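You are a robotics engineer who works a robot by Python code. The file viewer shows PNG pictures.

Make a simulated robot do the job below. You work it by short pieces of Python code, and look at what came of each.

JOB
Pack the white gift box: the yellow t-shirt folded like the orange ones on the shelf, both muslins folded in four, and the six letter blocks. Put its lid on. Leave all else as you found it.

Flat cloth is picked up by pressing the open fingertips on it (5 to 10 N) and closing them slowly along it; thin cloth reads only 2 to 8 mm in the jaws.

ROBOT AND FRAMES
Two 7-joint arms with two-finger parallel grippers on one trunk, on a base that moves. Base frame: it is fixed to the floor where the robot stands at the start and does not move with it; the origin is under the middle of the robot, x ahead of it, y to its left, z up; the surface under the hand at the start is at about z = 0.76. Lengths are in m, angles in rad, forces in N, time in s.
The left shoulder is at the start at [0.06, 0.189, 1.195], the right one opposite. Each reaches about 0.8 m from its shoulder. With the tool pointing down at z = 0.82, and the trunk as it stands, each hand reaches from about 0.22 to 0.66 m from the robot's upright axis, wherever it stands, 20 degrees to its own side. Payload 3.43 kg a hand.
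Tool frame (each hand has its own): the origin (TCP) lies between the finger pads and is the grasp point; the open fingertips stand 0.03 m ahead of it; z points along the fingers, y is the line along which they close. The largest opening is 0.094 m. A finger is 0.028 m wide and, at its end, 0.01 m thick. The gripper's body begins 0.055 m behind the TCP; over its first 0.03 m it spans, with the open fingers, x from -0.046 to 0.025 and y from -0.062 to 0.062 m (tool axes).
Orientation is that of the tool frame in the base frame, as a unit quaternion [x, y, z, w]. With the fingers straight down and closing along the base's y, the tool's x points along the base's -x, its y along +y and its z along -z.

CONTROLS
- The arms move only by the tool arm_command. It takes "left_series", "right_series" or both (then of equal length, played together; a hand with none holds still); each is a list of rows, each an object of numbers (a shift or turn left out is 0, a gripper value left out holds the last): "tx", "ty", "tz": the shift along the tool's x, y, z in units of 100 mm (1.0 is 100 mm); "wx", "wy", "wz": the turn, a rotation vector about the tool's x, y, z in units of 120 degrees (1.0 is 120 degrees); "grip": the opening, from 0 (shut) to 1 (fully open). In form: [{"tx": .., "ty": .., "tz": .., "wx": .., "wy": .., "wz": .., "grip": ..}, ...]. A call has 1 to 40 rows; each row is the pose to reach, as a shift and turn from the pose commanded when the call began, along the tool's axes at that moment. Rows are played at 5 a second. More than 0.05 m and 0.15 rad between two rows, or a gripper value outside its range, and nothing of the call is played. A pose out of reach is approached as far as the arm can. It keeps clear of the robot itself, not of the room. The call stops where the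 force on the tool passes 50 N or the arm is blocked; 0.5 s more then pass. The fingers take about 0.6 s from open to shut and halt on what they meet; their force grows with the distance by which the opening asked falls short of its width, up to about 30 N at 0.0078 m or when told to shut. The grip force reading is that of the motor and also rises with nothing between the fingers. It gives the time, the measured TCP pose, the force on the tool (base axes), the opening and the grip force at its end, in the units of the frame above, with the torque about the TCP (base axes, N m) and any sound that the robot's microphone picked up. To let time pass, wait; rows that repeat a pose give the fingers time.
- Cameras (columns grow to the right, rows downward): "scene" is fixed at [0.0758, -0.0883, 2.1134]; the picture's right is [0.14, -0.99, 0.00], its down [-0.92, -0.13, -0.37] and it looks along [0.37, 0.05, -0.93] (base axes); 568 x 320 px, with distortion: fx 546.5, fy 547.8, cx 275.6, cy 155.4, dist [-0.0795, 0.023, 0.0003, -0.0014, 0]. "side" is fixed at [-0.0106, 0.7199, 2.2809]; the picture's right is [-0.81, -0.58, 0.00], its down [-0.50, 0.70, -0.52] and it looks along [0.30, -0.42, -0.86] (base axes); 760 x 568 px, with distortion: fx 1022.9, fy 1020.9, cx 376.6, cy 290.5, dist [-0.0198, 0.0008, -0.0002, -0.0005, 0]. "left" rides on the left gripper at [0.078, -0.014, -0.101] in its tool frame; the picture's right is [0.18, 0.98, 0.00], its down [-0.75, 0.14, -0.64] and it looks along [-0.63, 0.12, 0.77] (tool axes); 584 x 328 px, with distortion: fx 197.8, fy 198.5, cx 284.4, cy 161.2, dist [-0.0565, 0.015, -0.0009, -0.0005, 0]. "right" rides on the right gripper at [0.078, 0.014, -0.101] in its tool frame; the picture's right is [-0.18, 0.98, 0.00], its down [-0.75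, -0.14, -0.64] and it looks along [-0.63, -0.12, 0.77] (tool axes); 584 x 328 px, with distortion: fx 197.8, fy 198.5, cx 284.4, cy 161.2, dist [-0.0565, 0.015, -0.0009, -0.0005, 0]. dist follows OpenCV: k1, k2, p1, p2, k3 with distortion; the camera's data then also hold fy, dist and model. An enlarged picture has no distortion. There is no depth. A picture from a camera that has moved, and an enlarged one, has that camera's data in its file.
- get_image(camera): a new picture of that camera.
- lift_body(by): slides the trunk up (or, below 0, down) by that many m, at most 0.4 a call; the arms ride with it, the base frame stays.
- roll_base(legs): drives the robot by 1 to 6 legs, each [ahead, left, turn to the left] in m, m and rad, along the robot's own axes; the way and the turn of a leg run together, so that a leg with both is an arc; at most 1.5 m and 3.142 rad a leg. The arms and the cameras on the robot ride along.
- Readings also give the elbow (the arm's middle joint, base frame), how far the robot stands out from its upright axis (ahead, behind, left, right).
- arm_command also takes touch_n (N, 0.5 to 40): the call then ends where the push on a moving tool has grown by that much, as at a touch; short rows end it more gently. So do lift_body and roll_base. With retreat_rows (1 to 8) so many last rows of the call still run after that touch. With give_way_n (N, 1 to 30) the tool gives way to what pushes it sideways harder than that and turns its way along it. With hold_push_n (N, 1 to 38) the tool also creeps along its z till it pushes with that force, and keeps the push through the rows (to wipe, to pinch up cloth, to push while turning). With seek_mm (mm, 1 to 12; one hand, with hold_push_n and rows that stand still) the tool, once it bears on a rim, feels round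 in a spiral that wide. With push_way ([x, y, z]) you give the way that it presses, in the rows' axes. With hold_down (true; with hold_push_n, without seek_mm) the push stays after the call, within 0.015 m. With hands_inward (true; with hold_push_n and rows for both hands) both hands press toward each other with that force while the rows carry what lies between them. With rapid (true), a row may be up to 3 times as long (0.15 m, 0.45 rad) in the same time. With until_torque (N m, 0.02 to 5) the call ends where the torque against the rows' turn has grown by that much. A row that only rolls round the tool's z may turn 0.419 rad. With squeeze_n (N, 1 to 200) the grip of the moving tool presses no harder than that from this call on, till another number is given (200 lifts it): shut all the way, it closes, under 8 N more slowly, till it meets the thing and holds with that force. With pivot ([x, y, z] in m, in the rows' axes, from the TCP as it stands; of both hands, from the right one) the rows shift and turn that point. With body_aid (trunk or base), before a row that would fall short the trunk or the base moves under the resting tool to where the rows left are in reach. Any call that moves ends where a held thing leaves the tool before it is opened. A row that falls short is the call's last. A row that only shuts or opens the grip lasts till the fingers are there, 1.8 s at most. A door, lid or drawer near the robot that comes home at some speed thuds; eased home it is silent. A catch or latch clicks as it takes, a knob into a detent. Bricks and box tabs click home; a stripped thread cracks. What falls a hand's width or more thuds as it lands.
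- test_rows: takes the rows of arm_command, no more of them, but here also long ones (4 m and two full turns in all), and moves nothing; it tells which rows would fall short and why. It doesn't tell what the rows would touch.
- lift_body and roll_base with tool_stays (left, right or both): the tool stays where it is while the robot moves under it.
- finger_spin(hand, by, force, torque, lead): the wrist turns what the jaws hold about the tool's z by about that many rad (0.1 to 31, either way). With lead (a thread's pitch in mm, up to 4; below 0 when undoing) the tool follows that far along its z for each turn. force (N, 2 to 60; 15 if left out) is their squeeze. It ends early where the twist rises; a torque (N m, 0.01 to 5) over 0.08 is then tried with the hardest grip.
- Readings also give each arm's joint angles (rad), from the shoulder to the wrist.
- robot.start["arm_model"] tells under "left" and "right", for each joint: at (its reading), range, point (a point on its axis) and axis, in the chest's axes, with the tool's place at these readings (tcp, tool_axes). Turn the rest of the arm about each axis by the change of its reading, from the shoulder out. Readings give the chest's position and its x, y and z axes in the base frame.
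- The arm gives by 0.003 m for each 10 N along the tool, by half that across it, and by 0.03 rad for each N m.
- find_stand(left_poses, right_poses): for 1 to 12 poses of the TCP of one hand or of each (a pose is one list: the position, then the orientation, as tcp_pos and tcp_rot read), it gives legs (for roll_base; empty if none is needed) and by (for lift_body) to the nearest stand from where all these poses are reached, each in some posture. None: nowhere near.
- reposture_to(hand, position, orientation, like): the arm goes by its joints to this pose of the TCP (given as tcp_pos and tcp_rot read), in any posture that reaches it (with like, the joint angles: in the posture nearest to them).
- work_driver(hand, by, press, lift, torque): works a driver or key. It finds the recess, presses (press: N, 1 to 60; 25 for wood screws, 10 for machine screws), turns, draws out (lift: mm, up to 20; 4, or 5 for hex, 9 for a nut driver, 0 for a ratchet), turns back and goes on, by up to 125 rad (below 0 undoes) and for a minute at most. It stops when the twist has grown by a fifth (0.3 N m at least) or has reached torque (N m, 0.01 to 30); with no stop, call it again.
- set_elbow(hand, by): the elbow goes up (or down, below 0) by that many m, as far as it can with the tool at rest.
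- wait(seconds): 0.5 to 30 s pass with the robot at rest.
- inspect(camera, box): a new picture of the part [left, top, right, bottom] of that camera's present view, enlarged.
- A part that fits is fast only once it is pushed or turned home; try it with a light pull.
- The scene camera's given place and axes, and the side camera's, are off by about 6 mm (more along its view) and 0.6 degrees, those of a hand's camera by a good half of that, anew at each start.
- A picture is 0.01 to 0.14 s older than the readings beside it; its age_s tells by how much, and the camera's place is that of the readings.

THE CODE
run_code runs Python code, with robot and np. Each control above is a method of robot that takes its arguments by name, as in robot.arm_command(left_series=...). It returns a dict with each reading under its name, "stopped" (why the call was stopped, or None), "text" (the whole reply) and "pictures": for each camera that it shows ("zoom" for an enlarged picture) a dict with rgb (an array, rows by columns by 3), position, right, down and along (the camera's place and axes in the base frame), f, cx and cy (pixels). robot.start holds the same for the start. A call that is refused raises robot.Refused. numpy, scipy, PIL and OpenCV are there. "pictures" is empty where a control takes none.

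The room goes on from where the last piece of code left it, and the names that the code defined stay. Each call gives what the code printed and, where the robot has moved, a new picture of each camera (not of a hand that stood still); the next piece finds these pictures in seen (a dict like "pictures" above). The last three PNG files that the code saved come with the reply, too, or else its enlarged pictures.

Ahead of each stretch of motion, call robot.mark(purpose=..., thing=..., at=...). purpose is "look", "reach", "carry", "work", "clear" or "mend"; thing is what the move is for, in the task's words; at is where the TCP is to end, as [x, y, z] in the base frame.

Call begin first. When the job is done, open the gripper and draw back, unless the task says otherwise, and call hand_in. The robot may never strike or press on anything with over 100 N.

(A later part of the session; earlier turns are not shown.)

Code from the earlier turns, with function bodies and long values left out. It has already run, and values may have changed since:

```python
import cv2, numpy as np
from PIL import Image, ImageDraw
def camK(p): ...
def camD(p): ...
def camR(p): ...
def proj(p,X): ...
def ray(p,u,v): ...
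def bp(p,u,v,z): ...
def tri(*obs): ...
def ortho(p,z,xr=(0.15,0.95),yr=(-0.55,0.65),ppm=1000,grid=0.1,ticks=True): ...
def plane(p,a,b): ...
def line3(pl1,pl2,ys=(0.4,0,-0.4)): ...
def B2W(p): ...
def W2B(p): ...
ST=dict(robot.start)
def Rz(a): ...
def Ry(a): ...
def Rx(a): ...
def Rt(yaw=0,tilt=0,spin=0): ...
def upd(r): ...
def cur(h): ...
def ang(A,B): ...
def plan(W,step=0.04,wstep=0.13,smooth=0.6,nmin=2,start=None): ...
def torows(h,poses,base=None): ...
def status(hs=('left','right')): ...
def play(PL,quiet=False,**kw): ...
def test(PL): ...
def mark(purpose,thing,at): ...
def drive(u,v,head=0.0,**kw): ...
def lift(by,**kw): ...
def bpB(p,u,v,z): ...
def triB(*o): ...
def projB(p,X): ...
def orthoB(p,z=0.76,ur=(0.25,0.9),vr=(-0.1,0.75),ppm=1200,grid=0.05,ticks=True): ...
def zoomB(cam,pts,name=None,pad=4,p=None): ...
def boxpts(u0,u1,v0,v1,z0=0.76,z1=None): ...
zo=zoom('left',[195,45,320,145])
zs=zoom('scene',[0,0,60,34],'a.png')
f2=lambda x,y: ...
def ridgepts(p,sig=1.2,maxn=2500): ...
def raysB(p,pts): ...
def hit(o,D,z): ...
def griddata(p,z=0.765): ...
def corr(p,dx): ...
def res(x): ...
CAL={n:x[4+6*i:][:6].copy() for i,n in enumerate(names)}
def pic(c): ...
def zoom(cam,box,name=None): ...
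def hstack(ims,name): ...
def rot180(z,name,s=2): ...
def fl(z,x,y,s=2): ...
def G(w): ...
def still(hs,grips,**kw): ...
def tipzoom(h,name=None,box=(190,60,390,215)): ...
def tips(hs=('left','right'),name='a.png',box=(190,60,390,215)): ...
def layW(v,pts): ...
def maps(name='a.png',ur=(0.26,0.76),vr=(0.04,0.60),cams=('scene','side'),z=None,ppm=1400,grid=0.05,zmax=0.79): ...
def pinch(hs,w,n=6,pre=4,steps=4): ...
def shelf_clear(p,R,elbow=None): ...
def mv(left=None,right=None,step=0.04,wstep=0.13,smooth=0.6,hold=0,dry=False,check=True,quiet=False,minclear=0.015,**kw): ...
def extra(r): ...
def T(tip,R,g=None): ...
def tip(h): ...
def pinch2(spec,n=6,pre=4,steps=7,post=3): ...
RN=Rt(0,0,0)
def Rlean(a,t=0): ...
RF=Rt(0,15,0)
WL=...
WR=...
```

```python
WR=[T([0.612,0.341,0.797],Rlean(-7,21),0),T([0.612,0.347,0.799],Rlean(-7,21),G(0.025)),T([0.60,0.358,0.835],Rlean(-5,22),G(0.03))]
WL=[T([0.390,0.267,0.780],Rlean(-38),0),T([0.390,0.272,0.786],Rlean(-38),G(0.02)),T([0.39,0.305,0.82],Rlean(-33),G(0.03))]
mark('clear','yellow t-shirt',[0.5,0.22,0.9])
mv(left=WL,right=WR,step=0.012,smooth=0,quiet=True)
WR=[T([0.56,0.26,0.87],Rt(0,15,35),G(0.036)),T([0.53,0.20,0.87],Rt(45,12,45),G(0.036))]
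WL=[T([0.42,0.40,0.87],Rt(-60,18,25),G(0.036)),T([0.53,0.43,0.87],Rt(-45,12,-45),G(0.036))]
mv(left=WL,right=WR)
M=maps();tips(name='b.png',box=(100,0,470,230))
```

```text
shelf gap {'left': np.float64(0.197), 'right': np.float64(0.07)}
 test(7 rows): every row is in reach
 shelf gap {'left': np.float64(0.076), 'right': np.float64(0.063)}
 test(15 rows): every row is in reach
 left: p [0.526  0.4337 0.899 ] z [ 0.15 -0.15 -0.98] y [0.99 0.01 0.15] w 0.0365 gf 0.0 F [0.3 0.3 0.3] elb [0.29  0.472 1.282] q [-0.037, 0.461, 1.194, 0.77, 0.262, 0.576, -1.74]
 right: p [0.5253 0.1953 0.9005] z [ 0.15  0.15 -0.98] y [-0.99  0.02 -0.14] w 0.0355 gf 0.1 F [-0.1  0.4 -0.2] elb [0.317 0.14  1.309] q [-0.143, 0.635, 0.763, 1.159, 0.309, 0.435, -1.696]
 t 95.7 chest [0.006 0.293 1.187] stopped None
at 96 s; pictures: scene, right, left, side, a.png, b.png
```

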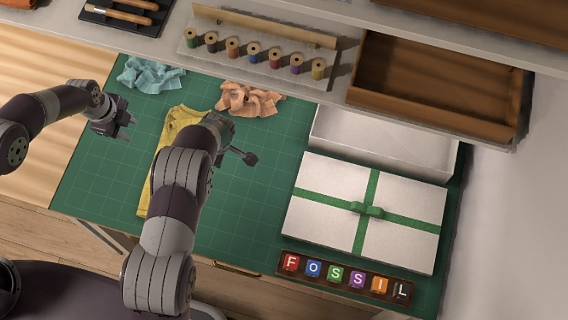

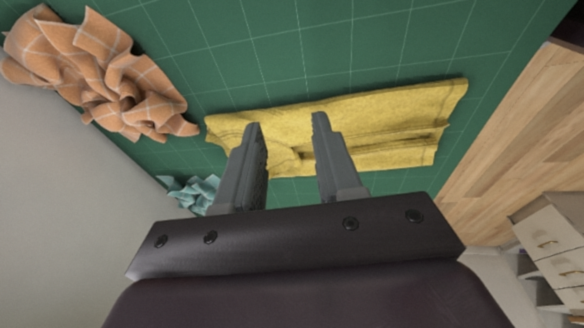

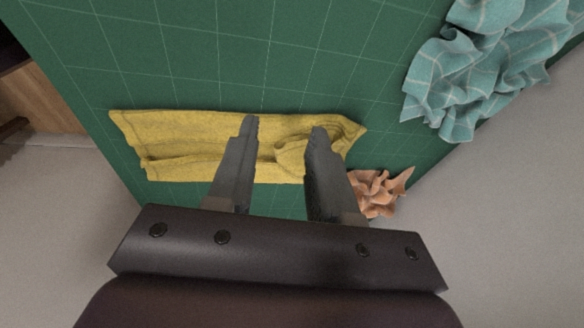

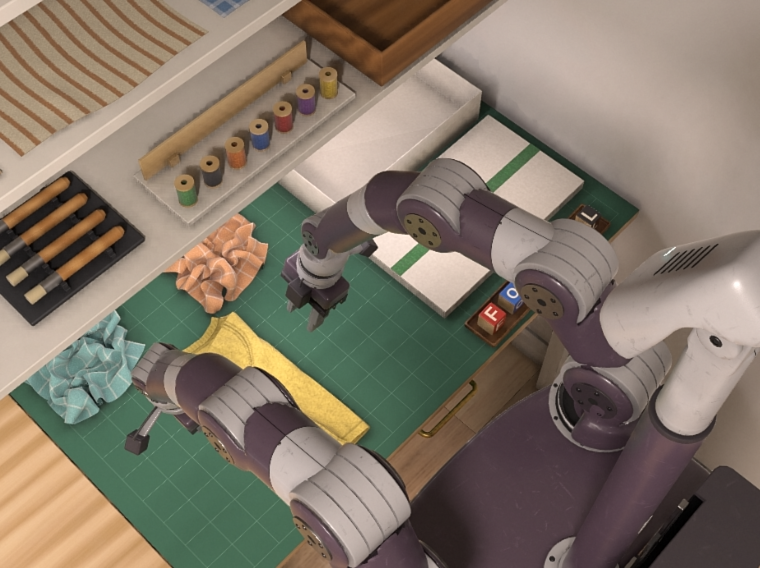

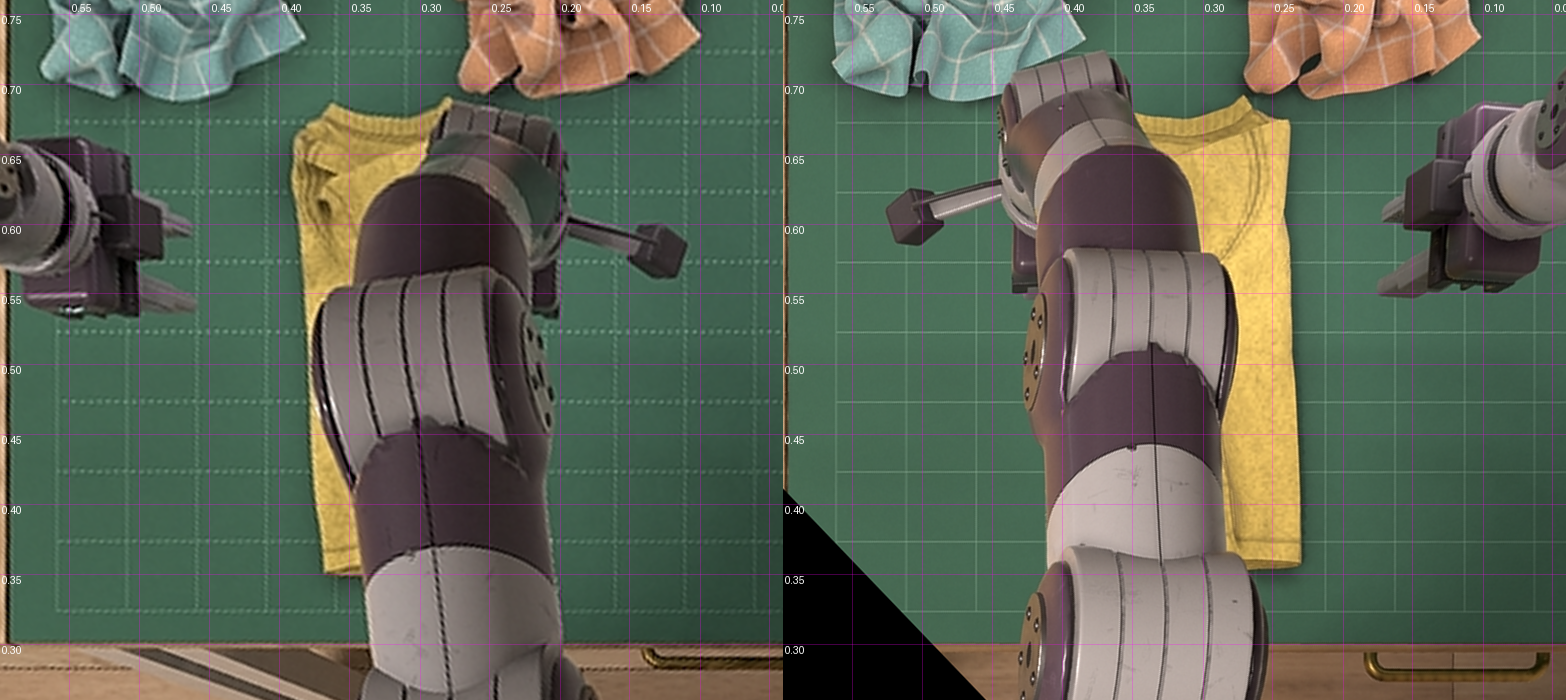

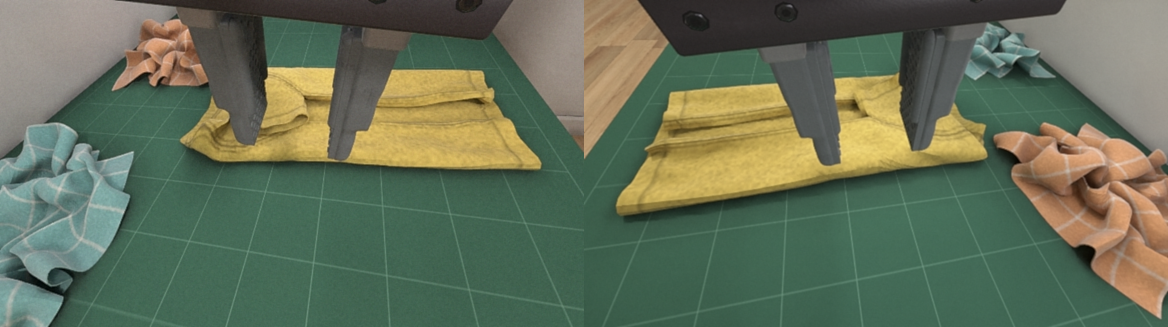

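```python
bx=boxpts(0.58,0.70,0.23,0.40,0.765,0.80)
zs_=zoomB('side',bx);zc_=zoomB('scene',bx);zl=zoomB('left',bx);zr=zoomB('right',bx)
hstack([Image.fromarray(zs_['rgb']),Image.fromarray(zc_['rgb'])],'a.png')
hstack([Image.fromarray(zl['rgb'][::-1,::-1]),Image.fromarray(zr['rgb'][::-1,::-1])],'b.png')
print(zs_['rgb'].shape,zl['rgb'].shape)
```

```text
(568, 760, 3) (327, 584, 3)
at 96 s; pictures: a.png, b.png
```

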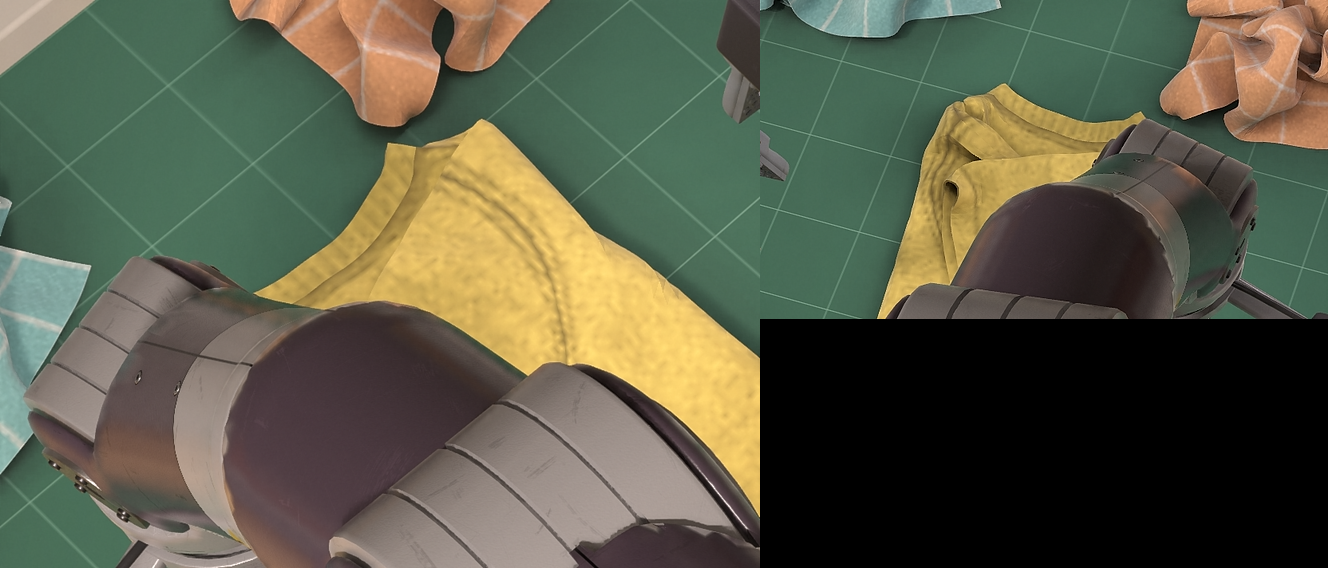

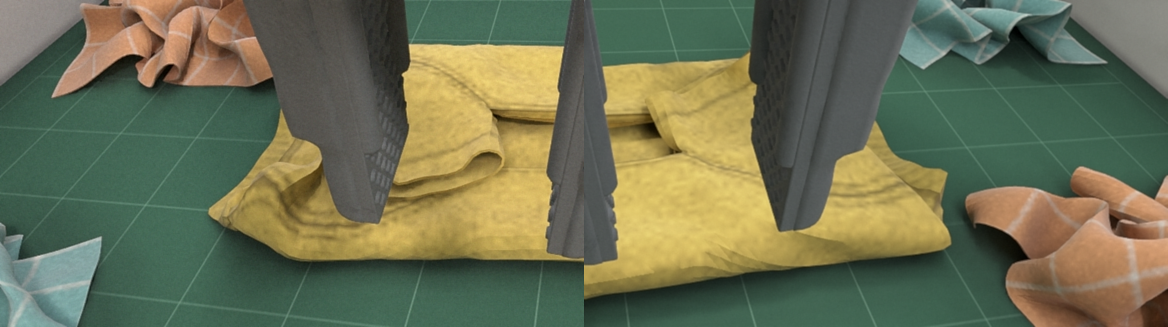

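```python
print('R corner',triB((zs_,483,120),fl(zr,950-584,243,1)))
print('R neck',triB((zs_,388,144),fl(zr,947-584,172,1),(zc_,1141-760,113)))
print('L neck',triB((zc_,1003-760,84),fl(zl,209,211,1)))
print('L corner',triB((zc_,952-760,104),fl(zl,225,222,1)),triB((zc_,952-760,104),fl(zl,250,195,1)))
print('R sleeve tip',triB((zc_,950-760,182),fl(zl,320,150,1)))
hstack([orthoB(q,0.78,(0.56,0.72),(0.22,0.42),3500,0.02) for q in(zc_,zs_)],'a.png')
```

```text
R corner (array([0.6661, 0.2428, 0.7797]), [0.0007, 0.0007])
R neck (array([0.6807, 0.2759, 0.7872]), [0.0008, 0.0017, 0.0023])
L neck (array([0.6856, 0.3622, 0.7695]), [0.0012, 0.0012])
L corner (array([0.6586, 0.3809, 0.7865]), [0.0021, 0.0021]) (array([0.6492, 0.3749, 0.799 ]), [0.0017, 0.0017])
R sleeve tip (array([0.6091, 0.3589, 0.81  ]), [0.0083, 0.0083])
at 96 s; pictures: a.png
```

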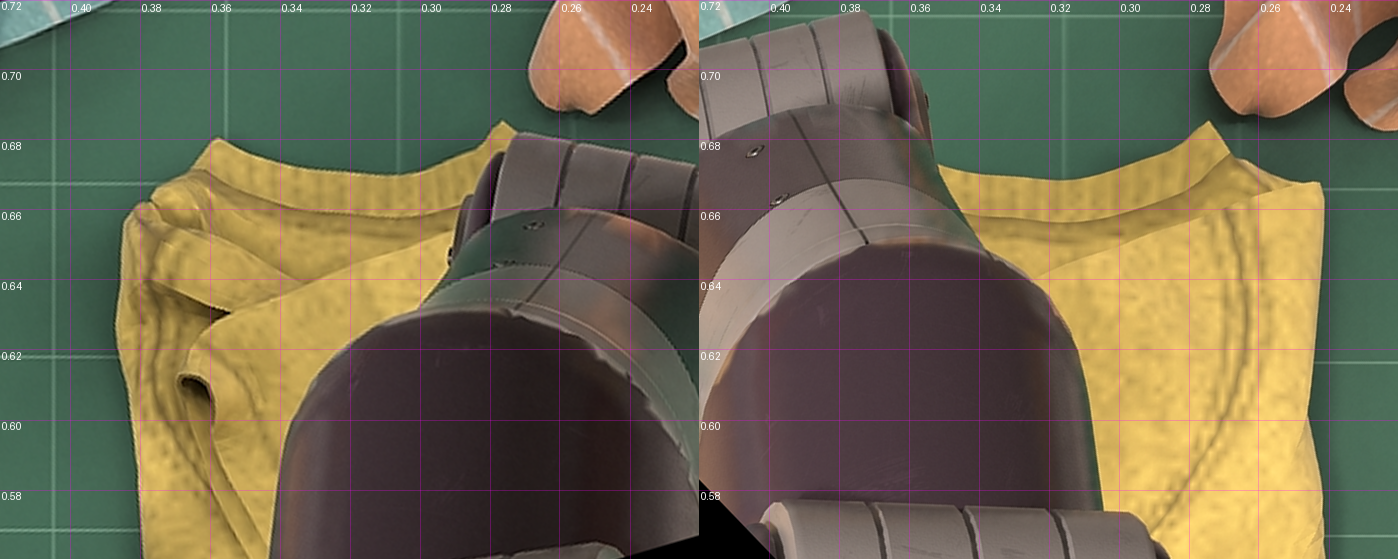

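```python
mark('reach','yellow t-shirt shoulders',[0.662,0.31,0.795])
drive(0.043,0.29);status()
def RL(t,a=9): return Rx(-a)@Rt(0,t,-90)
def RR(t,a=9): return Rx(a)@Rt(0,t,90)
AL=[T([0.62,0.385,0.815],RL(12),G(0.05)),T([0.664,0.369,0.80],RL(7)),T([0.665,0.368,0.772],RL(5))]
AR=[T([0.62,0.24,0.815],RR(12),G(0.042)),T([0.660,0.257,0.80],RR(7)),T([0.661,0.258,0.772],RR(5))]
fp=[(0.641,0.769,5,0),(0.628,0.80,12,0),(0.59,0.848,20,.15),(0.51,0.872,24,.5),(0.43,0.845,25,.85),(0.392,0.812,25,1),(0.381,0.797,25,1)]
FL=[T([u,0.368-0.012*f,z],RL(t),0) for u,z,t,f in fp];FR=[T([u,0.258-0.012*f,z],RR(t),0) for u,z,t,f in fp]
mv(left=AL+FL,right=AR+FR,step=0.02,dry=True)
```

```text
base [0.045 0.295 0.   ] 0.15 None
 left: p [0.5665 0.434  0.899 ] z [ 0.15 -0.15 -0.98] y [0.99 0.01 0.15] w 0.0365 gf 0.0 F [0.1 0.3 0.3] elb [0.329 0.473 1.282] q [-0.038, 0.457, 1.196, 0.771, 0.264, 0.574, -1.74]
 right: p [0.566  0.1954 0.9002] z [ 0.14  0.15 -0.98] y [-0.99  0.02 -0.14] w 0.0355 gf 0.1 F [-0.6  0.2  0.1] elb [0.357 0.14  1.309] q [-0.143, 0.634, 0.764, 1.159, 0.309, 0.435, -1.695]
 t 97.2 chest [0.047 0.293 1.187] stopped None
 shelf gap {'left': np.float64(0.014), 'right': np.float64(0.015)}
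 test(28 rows): left hand would fall short: row 21, 22, 23, 24, 25, 26, 27, 28 (row 21: joint 3 at its end (1 is at the shoulder); short by 0.005 m and 0.0 rad; another posture of the arm reaches the last pose; with body_aid the robot looks for a place from which the rows are in reach)
at 97 s; pictures: scene, right, left, side
```

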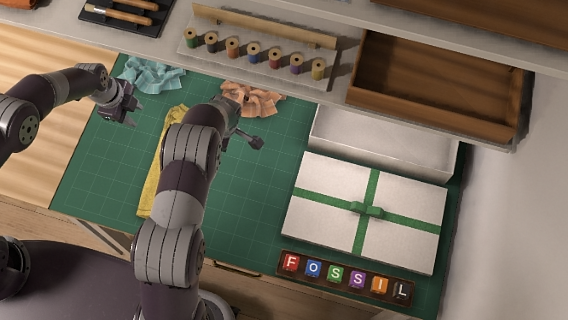

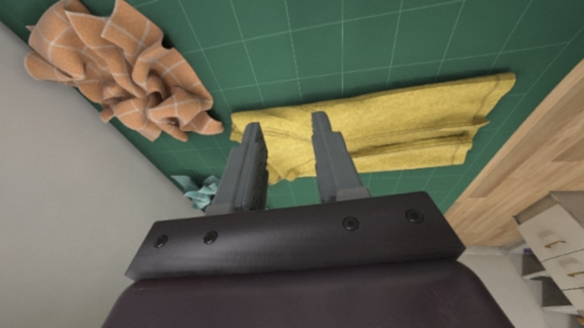

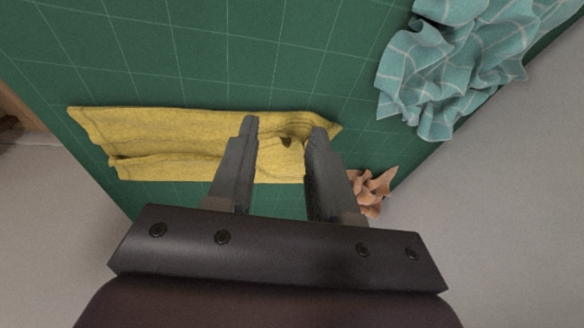

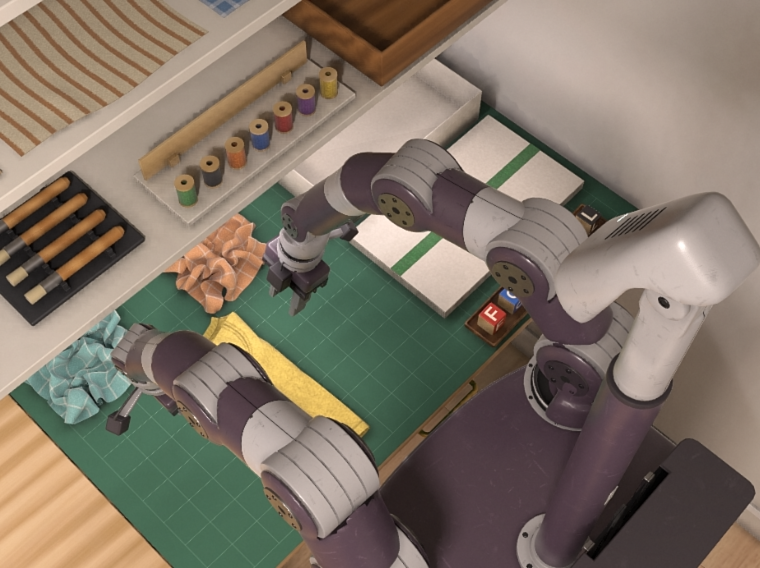

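```python
AL=[T([0.62,0.385,0.822],RL(14),G(0.05)),T([0.664,0.369,0.803],RL(11)),T([0.665,0.368,0.785],RL(6)),T([0.665,0.368,0.772],RL(5))]
AR=[T([0.62,0.24,0.822],RR(14),G(0.042)),T([0.660,0.257,0.803],RR(11)),T([0.661,0.258,0.785],RR(6)),T([0.661,0.258,0.772],RR(5))]
for te,a in[(18,9),(12,9),(6,9),(15,5)]:
    fp=[(0.641,0.769,5,0),(0.628,0.80,11,0),(0.59,0.848,16,.15),(0.51,0.872,max(te,14),.5),(0.43,0.845,te,.85),(0.392,0.812,te,1),(0.381,0.797,te,1)]
    FL=[T([u,0.368-0.012*f,z],RL(t,a),0) for u,z,t,f in fp];FR=[T([u,0.258-0.012*f,z],RR(t,a),0) for u,z,t,f in fp]
    print(te,a);mv(left=AL+FL,right=AR+FR,step=0.02,dry=True)
```

```text
18 9
 shelf gap {'left': np.float64(0.015), 'right': np.float64(0.016)}
 test(28 rows): left hand would fall short: row 24, 25, 26, 27, 28 (row 24: joint 3 at its end (1 is at the shoulder); short by 0.006 m and 0.0 rad; another posture of the arm reaches the last pose; with body_aid the robot looks for a place from which the rows are in reach)
right hand would fall short: row 25, 26, 27, 28 (row 25: joint 3 at its end (1 is at the shoulder); short by 0.019 m and 0.0 rad; another posture of the arm reaches the last pose; with body_aid the robot looks for a place from which the rows are in reach)
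12 9
 shelf gap {'left': np.float64(0.015), 'right': np.float64(0.016)}
 test(28 rows): left hand would fall short: row 27, 28 (row 27: joint 3, 7 at its end (1 is at the shoulder); short by 0.005 m and 0.0 rad; another posture of the arm reaches the last pose; with body_aid the robot looks for a place from which the rows are in reach)
right hand would fall short: row 28 (row 28: joint 3, 7 at its end (1 is at the shoulder); short by 0.01 m and 0.0 rad; another posture of the arm reaches the last pose; with body_aid the robot looks for a place from which the rows are in reach)
6 9
 shelf gap {'left': np.float64(0.015), 'right': np.float64(0.016)}
 test(28 rows): every row is in reach
15 5
 shelf gap {'left': np.float64(0.015), 'right': np.float64(0.016)}
 test(28 rows): right hand would fall short: row 27 (row 27: joint 3 at its end (1 is at the shoulder); short by 0.016 m and 0.0 rad; another posture of the arm reaches the last pose; with body_aid the robot looks for a place from which the rows are in reach)
at 97 s; pictures: scene, side
```

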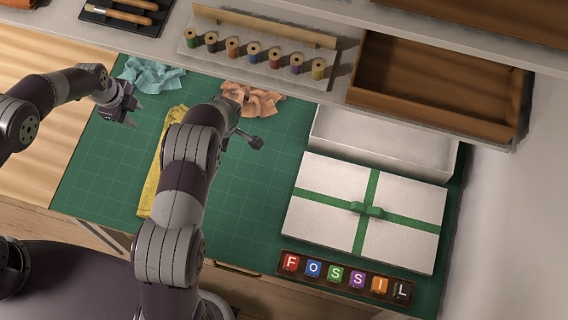

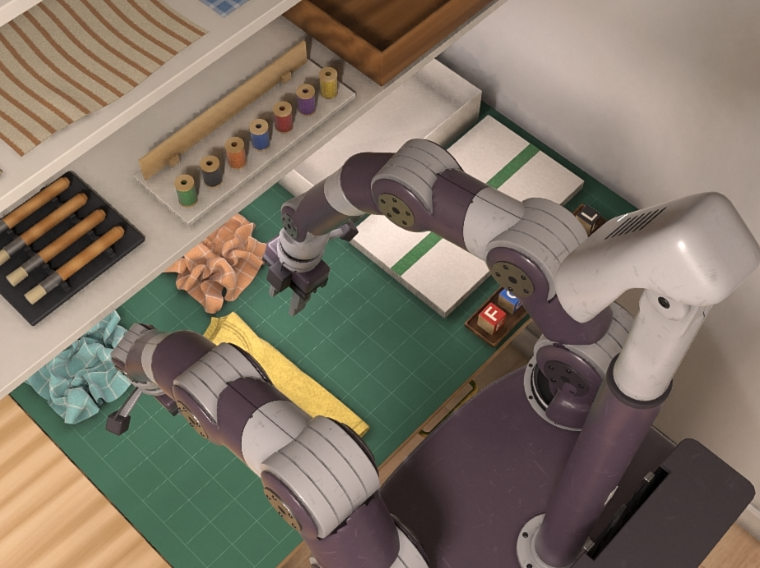

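```python
zoc=corr(zo,CAL['left']);zsc=corr(zs,CAL['scene'])
for nm,a,b in[('top',((0,410),(520,648)),((0,168),(568,312))),('bottom',((0,459),(405,650)),((0,205),(440,318)))]:
    p1=plane(zoc,fl(zoc,*a[0])[1:],fl(zoc,*a[1])[1:]);p2=plane(zsc,*b)
    print(nm,[W2B(q).round(4) for q in line3(p1,p2,(0.55,0.62))])
# wrist size from the scene picture
q=pic('side');p,R=cur('right');w=p-0.205*R[:,2]
z=zoomB('side',[w+0.07*np.array(d) for d in[(1,0,0),(-1,0,0),(0,1,0),(0,-1,0)]])
im=Image.fromarray(z['rgb']);d=ImageDraw.Draw(im)
c=projB(z,w)[0];dist=np.linalg.norm(B2W(w)-z['position'])
for r in(0.03,0.04): rr=r/dist*z['f'];d.ellipse([c[0]-rr,c[1]-rr,c[0]+rr,c[1]+rr],outline='red')
im.save('a.png')
```

```text
top [array([0.6199, 0.6425, 1.1153]), array([0.6195, 0.7132, 1.1154])]
bottom [array([0.6154, 0.6419, 1.1045]), array([0.6159, 0.7127, 1.1031])]
at 97 s; pictures: a.png
```

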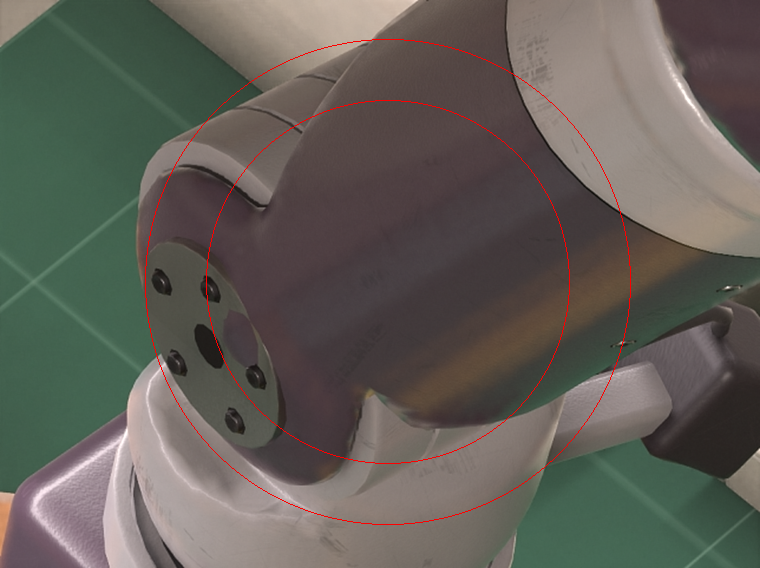

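```python
AL=[T([0.62,0.385,0.822],RL(15),G(0.05)),T([0.664,0.369,0.803],RL(14)),T([0.665,0.368,0.787],RL(8)),T([0.665,0.368,0.772],RL(5))]
AR=[T([0.62,0.24,0.822],RR(15),G(0.042)),T([0.660,0.257,0.803],RR(14)),T([0.661,0.258,0.787],RR(8)),T([0.661,0.258,0.772],RR(5))]
mv(left=AL,right=AR,step=0.02,wstep=0.07,smooth=0.3)
for h in('left','right'): print(h,tip(h).round(4),shelf_clear(*cur(h),W2B(ST[h+'_elbow'])))
tips(box=(150,20,420,215))
```

```text
shelf gap {'left': np.float64(0.02), 'right': np.float64(0.021)}
 test(10 rows): every row is in reach
 left: p [0.663  0.3728 0.8019] z [ 0.08 -0.15 -0.98] y [1.   0.01 0.08] w 0.0506 gf 0.7 F [-0.   0.2  0.5] elb [0.403 0.438 1.131] q [-0.14, 1.438, 0.387, 0.351, 0.183, 0.866, -1.538]
 right: p [0.6592 0.2532 0.8018] z [ 0.09  0.16 -0.98] y [-1.    0.01 -0.09] w 0.0413 gf 0.0 F [-0.4  0.2  0.2] elb [0.405 0.17  1.138] q [-0.218, 1.485, 0.243, 0.48, 0.183, 0.817, -1.466]
 t 99.8 chest [0.047 0.293 1.183] stopped None
left [0.6655 0.3682 0.7724] 0.02016457458548284
right [0.6619 0.2579 0.7723] 0.02079536085635423
at 100 s; pictures: scene, right, left, side, a.png
```

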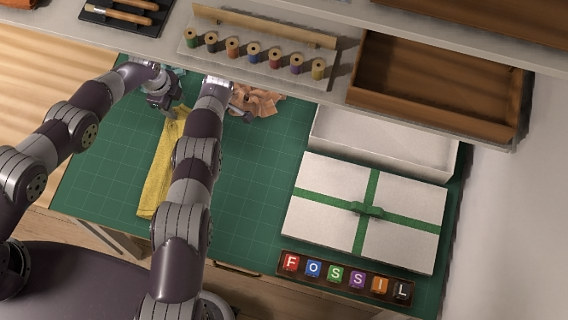

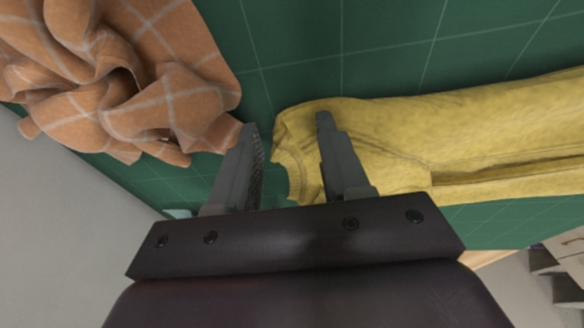

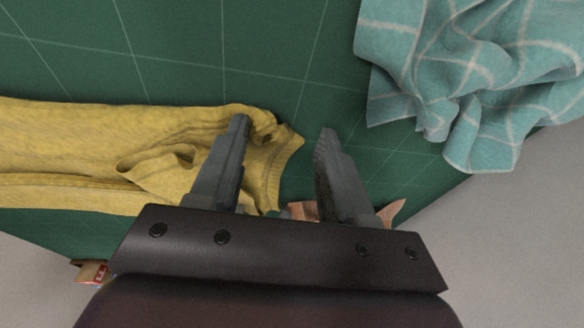

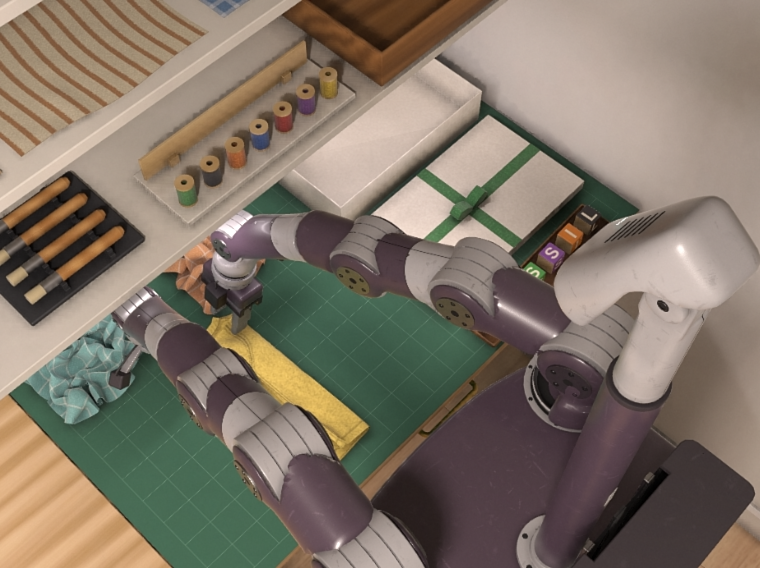

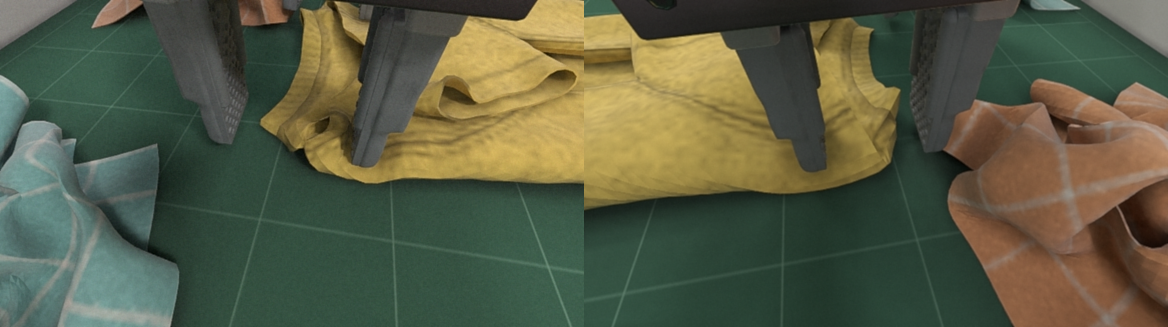

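```python
pinch2({'left':(0.05,[-1,0,0]),'right':(0.042,[-1,0,0])},pre=5,steps=8,post=4)
for h in('left','right'): print(h,tip(h).round(4))
tips(box=(150,20,420,215))
```

```text
extra: {'left_mean force': [2.93, 0.08, 6.12], 'right_mean force': [3.15, -0.41, 6.7]}
 left: p [0.6421 0.3717 0.7974] z [ 0.1  -0.16 -0.98] y [1.   0.01 0.1 ] w 0.007 gf 6.0 F [2.2 0.4 8. ] elb [0.396 0.437 1.153] q [-0.147, 1.278, 0.571, 0.443, 0.208, 0.738, -1.559]
 right: p [0.6415 0.2554 0.7967] z [ 0.09  0.16 -0.98] y [-1.    0.02 -0.09] w 0.0062 gf 4.6 F [ 2.8 -0.2  5.2] elb [0.402 0.173 1.156] q [-0.23, 1.37, 0.361, 0.578, 0.204, 0.712, -1.484]
 t 103.6 chest [0.046 0.293 1.184] stopped None
left [0.645  0.367  0.7679]
right [0.6443 0.2601 0.7672]
at 104 s; pictures: scene, right, left, side, a.png
```

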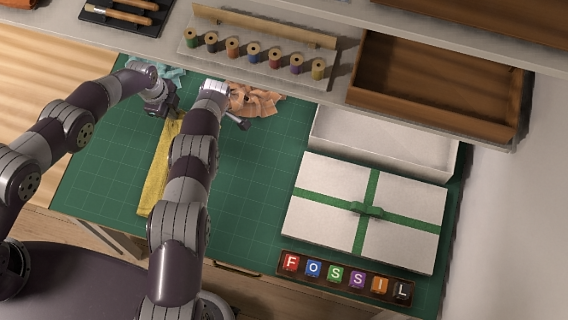

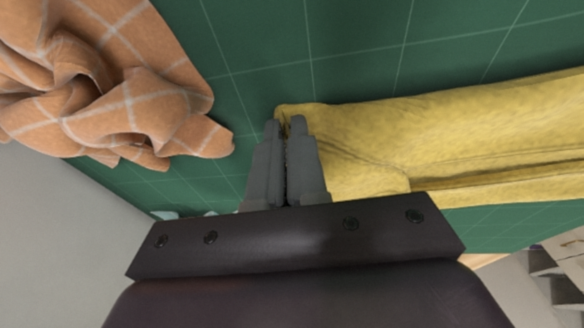

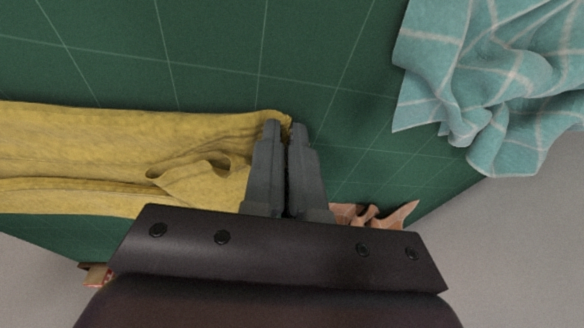

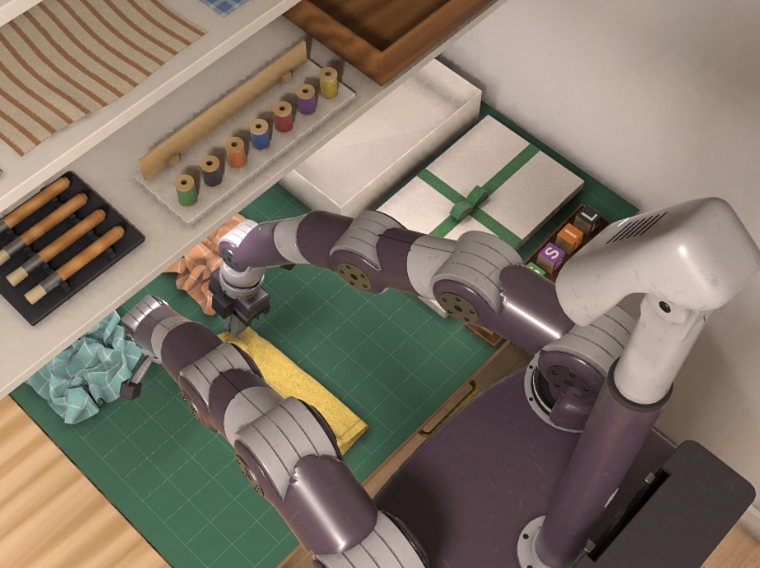

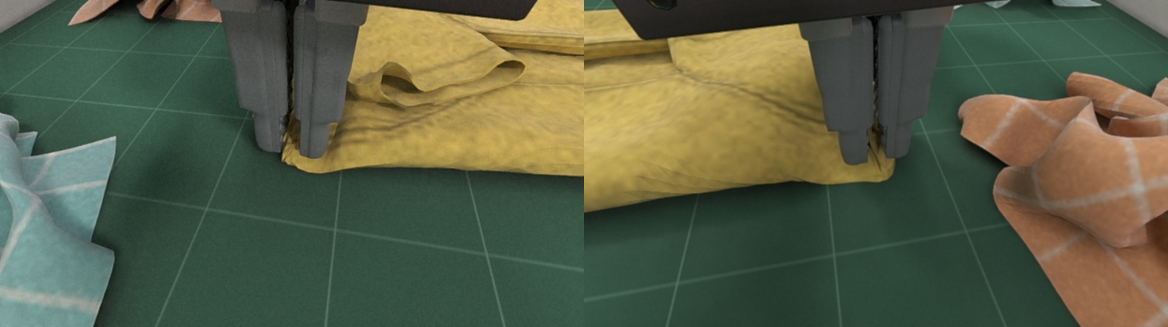

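```python
fp=[(0.644,0.772,5,0),(0.630,0.80,11,0),(0.59,0.848,15,.15),(0.51,0.868,13,.5),(0.44,0.848,8,.8),(0.398,0.815,6,1),(0.384,0.799,6,1)]
FL=[T([u,0.368-0.012*f,z],RL(t),0) for u,z,t,f in fp];FR=[T([u,0.259-0.012*f,z],RR(t),0) for u,z,t,f in fp]
mv(left=FL,right=FR,step=0.02,dry=True)
mark('work','yellow t-shirt collar half',FL[-1][0])
mv(left=FL[:4],right=FR[:4],step=0.018)
M=maps();tips(name='b.png',box=(100,0,470,230))
```

```text
shelf gap {'left': np.float64(0.027), 'right': np.float64(0.027)}
 test(18 rows): every row is in reach
 shelf gap {'left': np.float64(0.028), 'right': np.float64(0.028)}
 test(12 rows): every row is in reach
 left: p [0.5012 0.3661 0.8944] z [ 0.22 -0.16 -0.96] y [0.98 0.04 0.22] w 0.0062 gf 3.8 F [0.3 0.  0. ] elb [0.297 0.436 1.313] q [-0.23, 0.239, 1.272, 1.122, 0.387, 0.271, -1.682]
 right: p [0.502  0.2476 0.894 ] z [ 0.22  0.15 -0.96] y [-0.98  0.03 -0.22] w 0.0031 gf 30.2 F [ 0.2  0.4 -0.3] elb [0.317 0.173 1.324] q [-0.316, 0.407, 0.983, 1.323, 0.401, 0.182, -1.627]
 t 106.7 chest [0.046 0.293 1.183] stopped None
at 108 s; pictures: scene, right, left, side, a.png, b.png
```

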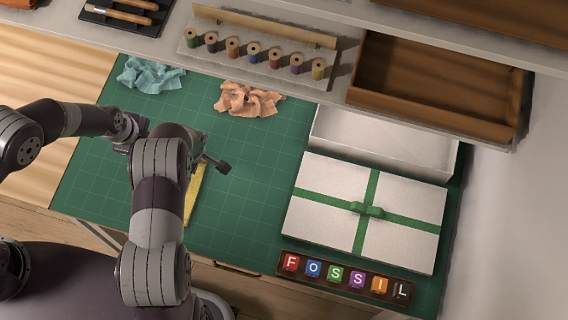

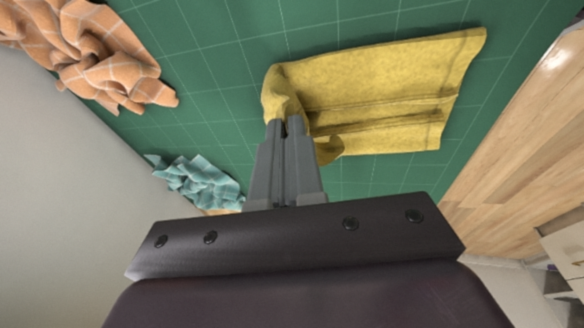

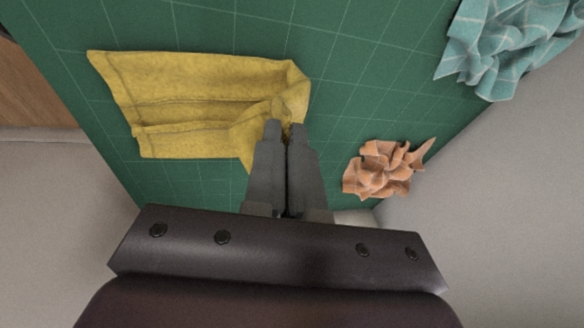

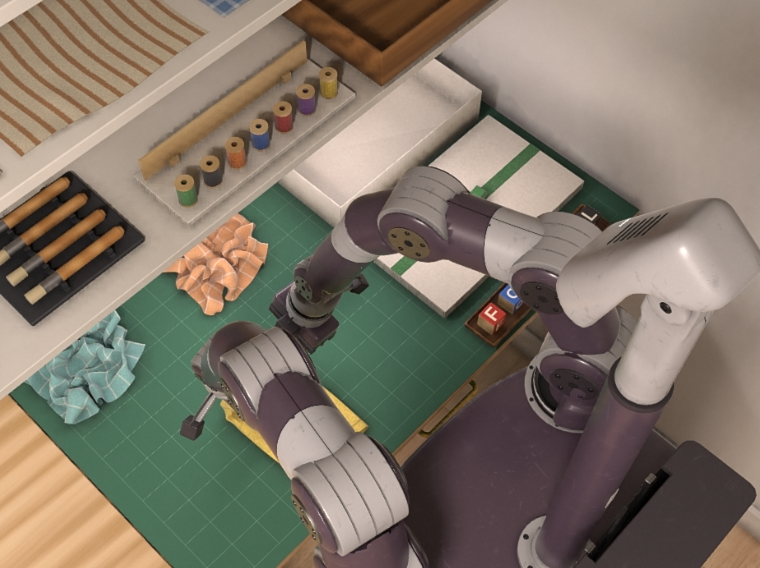

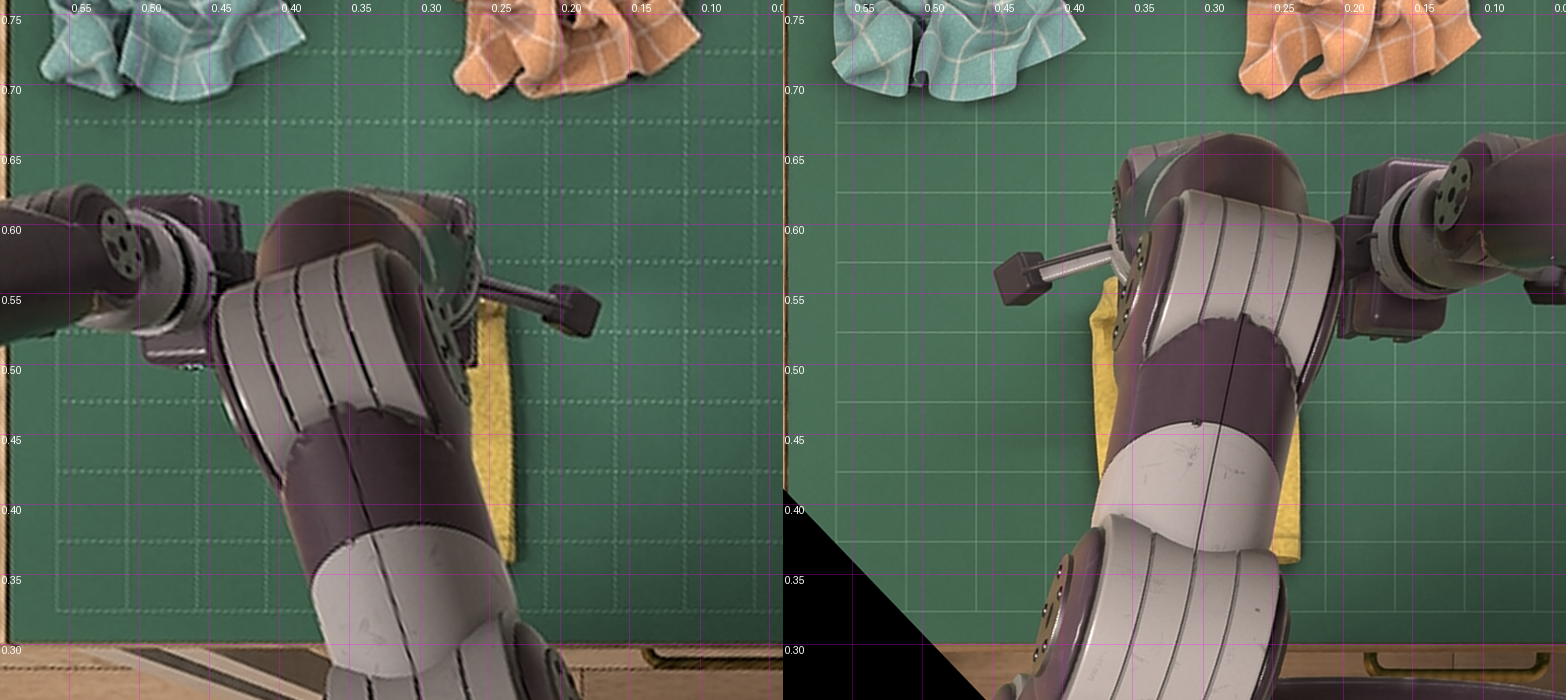

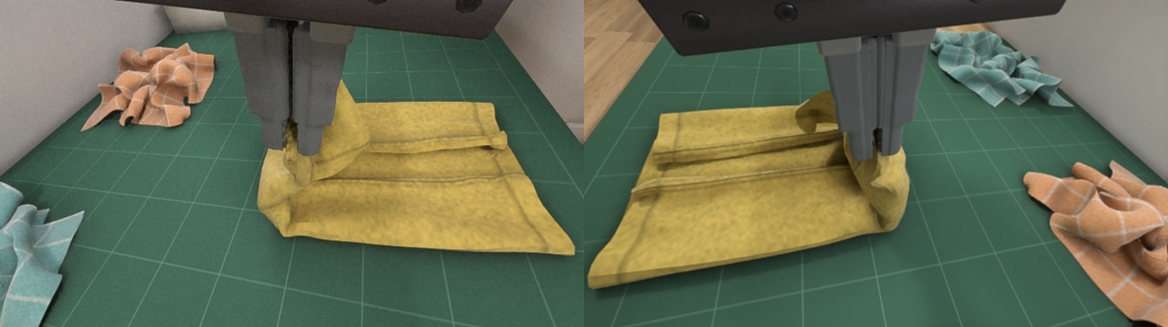

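```python
mv(left=FL[4:],right=FR[4:],step=0.016)
M=maps(ur=(0.28,0.60),vr=(0.16,0.46),ppm=2400,grid=0.02);tips(name='b.png',box=(100,0,470,230))
```

```text
shelf gap {'left': np.float64(0.106), 'right': np.float64(0.106)}
 test(10 rows): every row is in reach
 left: p [0.3804 0.3612 0.8295] z [ 0.1  -0.15 -0.98] y [1.   0.02 0.1 ] w 0.0062 gf 3.7 F [0.2 0.  0.6] elb [0.263 0.425 1.285] q [-0.335, 0.105, 1.606, 1.176, 0.787, 0.154, -1.997]
 right: p [0.3807 0.2423 0.8286] z [ 0.1   0.16 -0.98] y [-0.99  0.01 -0.1 ] w 0.0031 gf 30.1 F [ 0.   0.5 -0.2] elb [0.266 0.172 1.284] q [-0.396, 0.15, 1.559, 1.183, 0.869, 0.138, -2.026]
 t 110.0 chest [0.045 0.293 1.183] stopped None
at 111 s; pictures: scene, right, left, side, a.png, b.png
```

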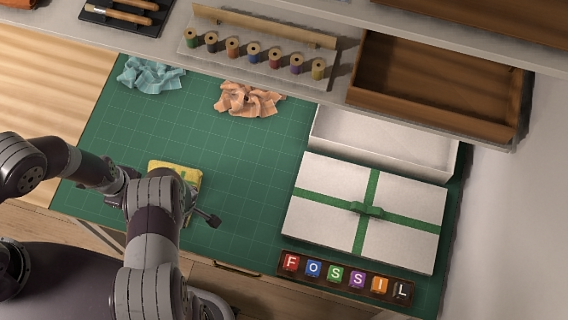

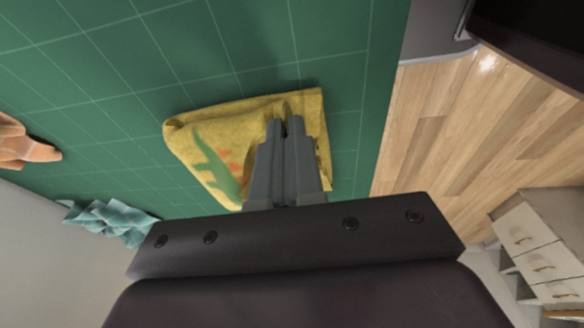

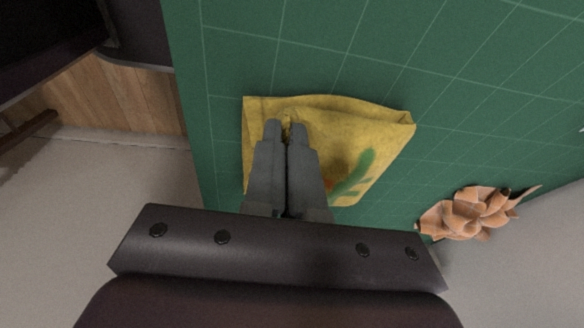

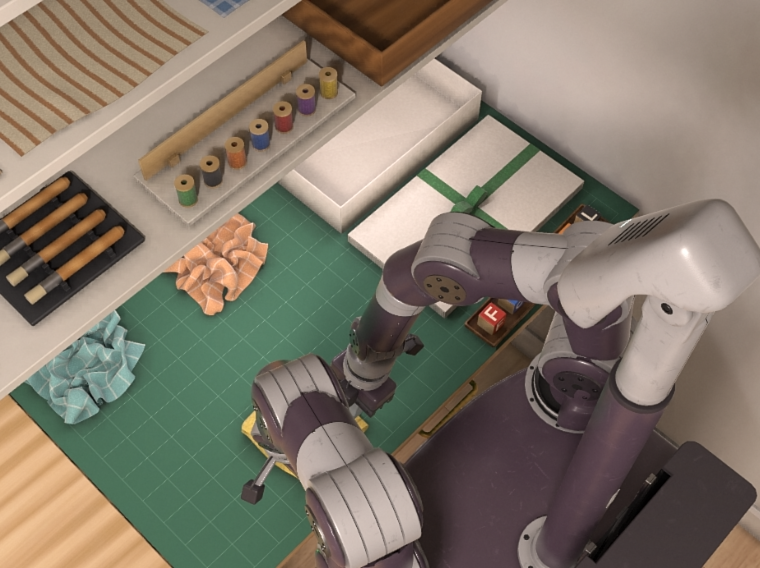

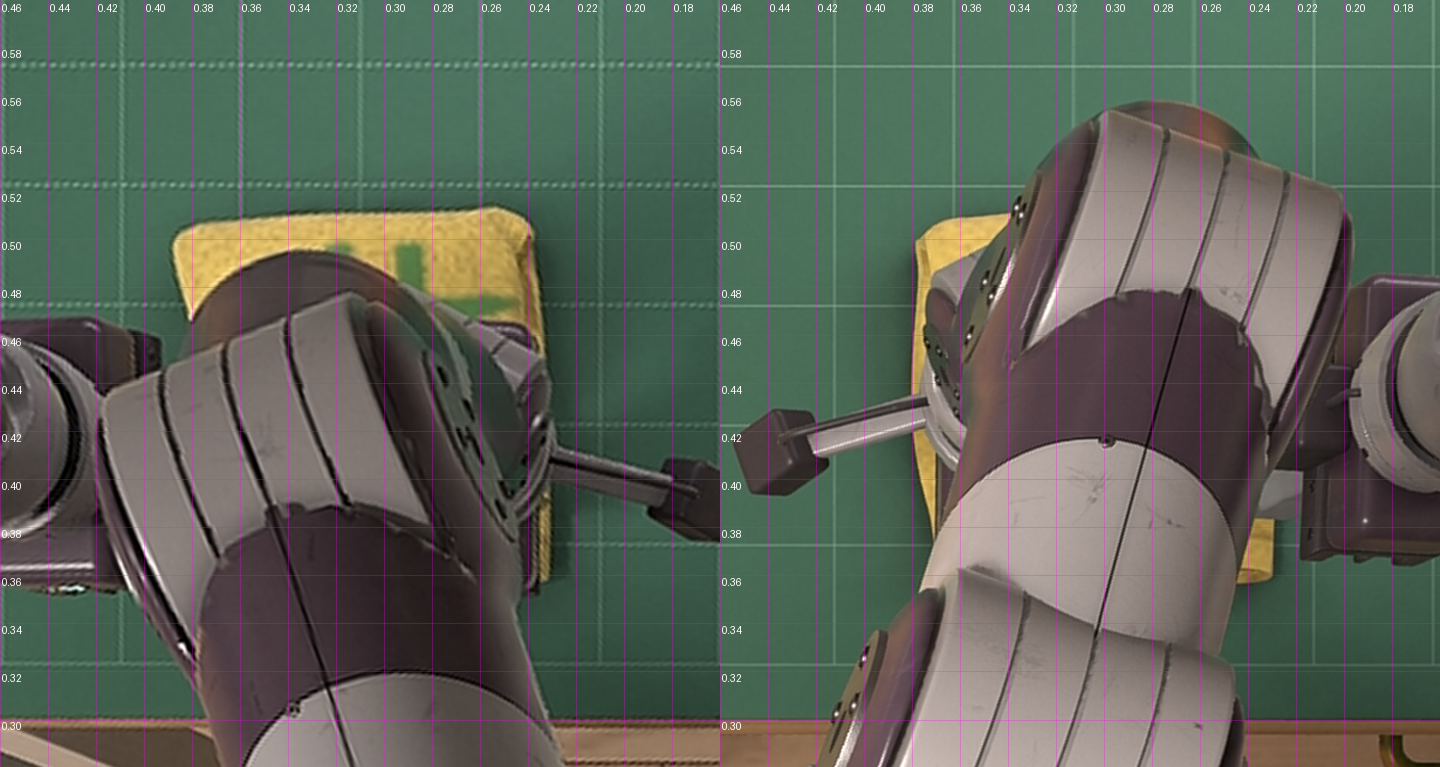

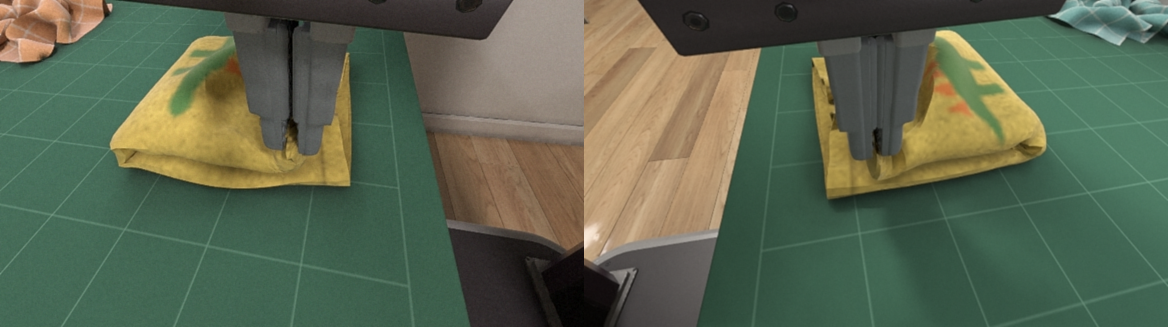

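```python
WL=[T([0.378,0.357,0.791],RL(4),0),T([0.364,0.357,0.793],RL(2),G(0.028)),T([0.342,0.357,0.798],RL(-2),G(0.03)),T([0.36,0.40,0.85],RL(-2,12),G(0.04)),T([0.40,0.47,0.87],RL(0,14),G(0.05))]
WR=[T([0.378,0.246,0.791],RR(4),0),T([0.364,0.246,0.793],RR(2),G(0.028)),T([0.342,0.246,0.798],RR(-2),G(0.03)),T([0.36,0.20,0.85],RR(-2,12),G(0.04)),T([0.40,0.13,0.87],RR(0,14),G(0.05))]
mark('clear','yellow t-shirt',WL[-1][0])
mv(left=WL,right=WR,step=0.016,smooth=0.3)
M=maps(ur=(0.28,0.60),vr=(0.16,0.46),ppm=2400,grid=0.02);tips(name='b.png',box=(180,50,400,200))
```

```text
shelf gap {'left': np.float64(0.166), 'right': np.float64(0.166)}
 test(14 rows): every row is in reach
 left: p [0.4008 0.4773 0.8989] z [-0.   -0.25 -0.97] y [ 1. -0. -0.] w 0.0492 gf 0.3 F [0.3 0.2 0.2] elb [0.28  0.509 1.342] q [0.157, 0.094, 1.306, 1.407, 0.599, 0.445, -2.281]
 right: p [0.3999 0.123  0.8989] z [ 0.    0.24 -0.97] y [-1.  0.  0.] w 0.0492 gf 0.1 F [-0.3  0.4 -0.2] elb [0.263 0.087 1.335] q [0.099, -0.007, 1.454, 1.299, 0.55, 0.482, -2.173]
 t 114.9 chest [0.045 0.293 1.191] stopped None
at 115 s; pictures: scene, right, left, side, a.png, b.png
```

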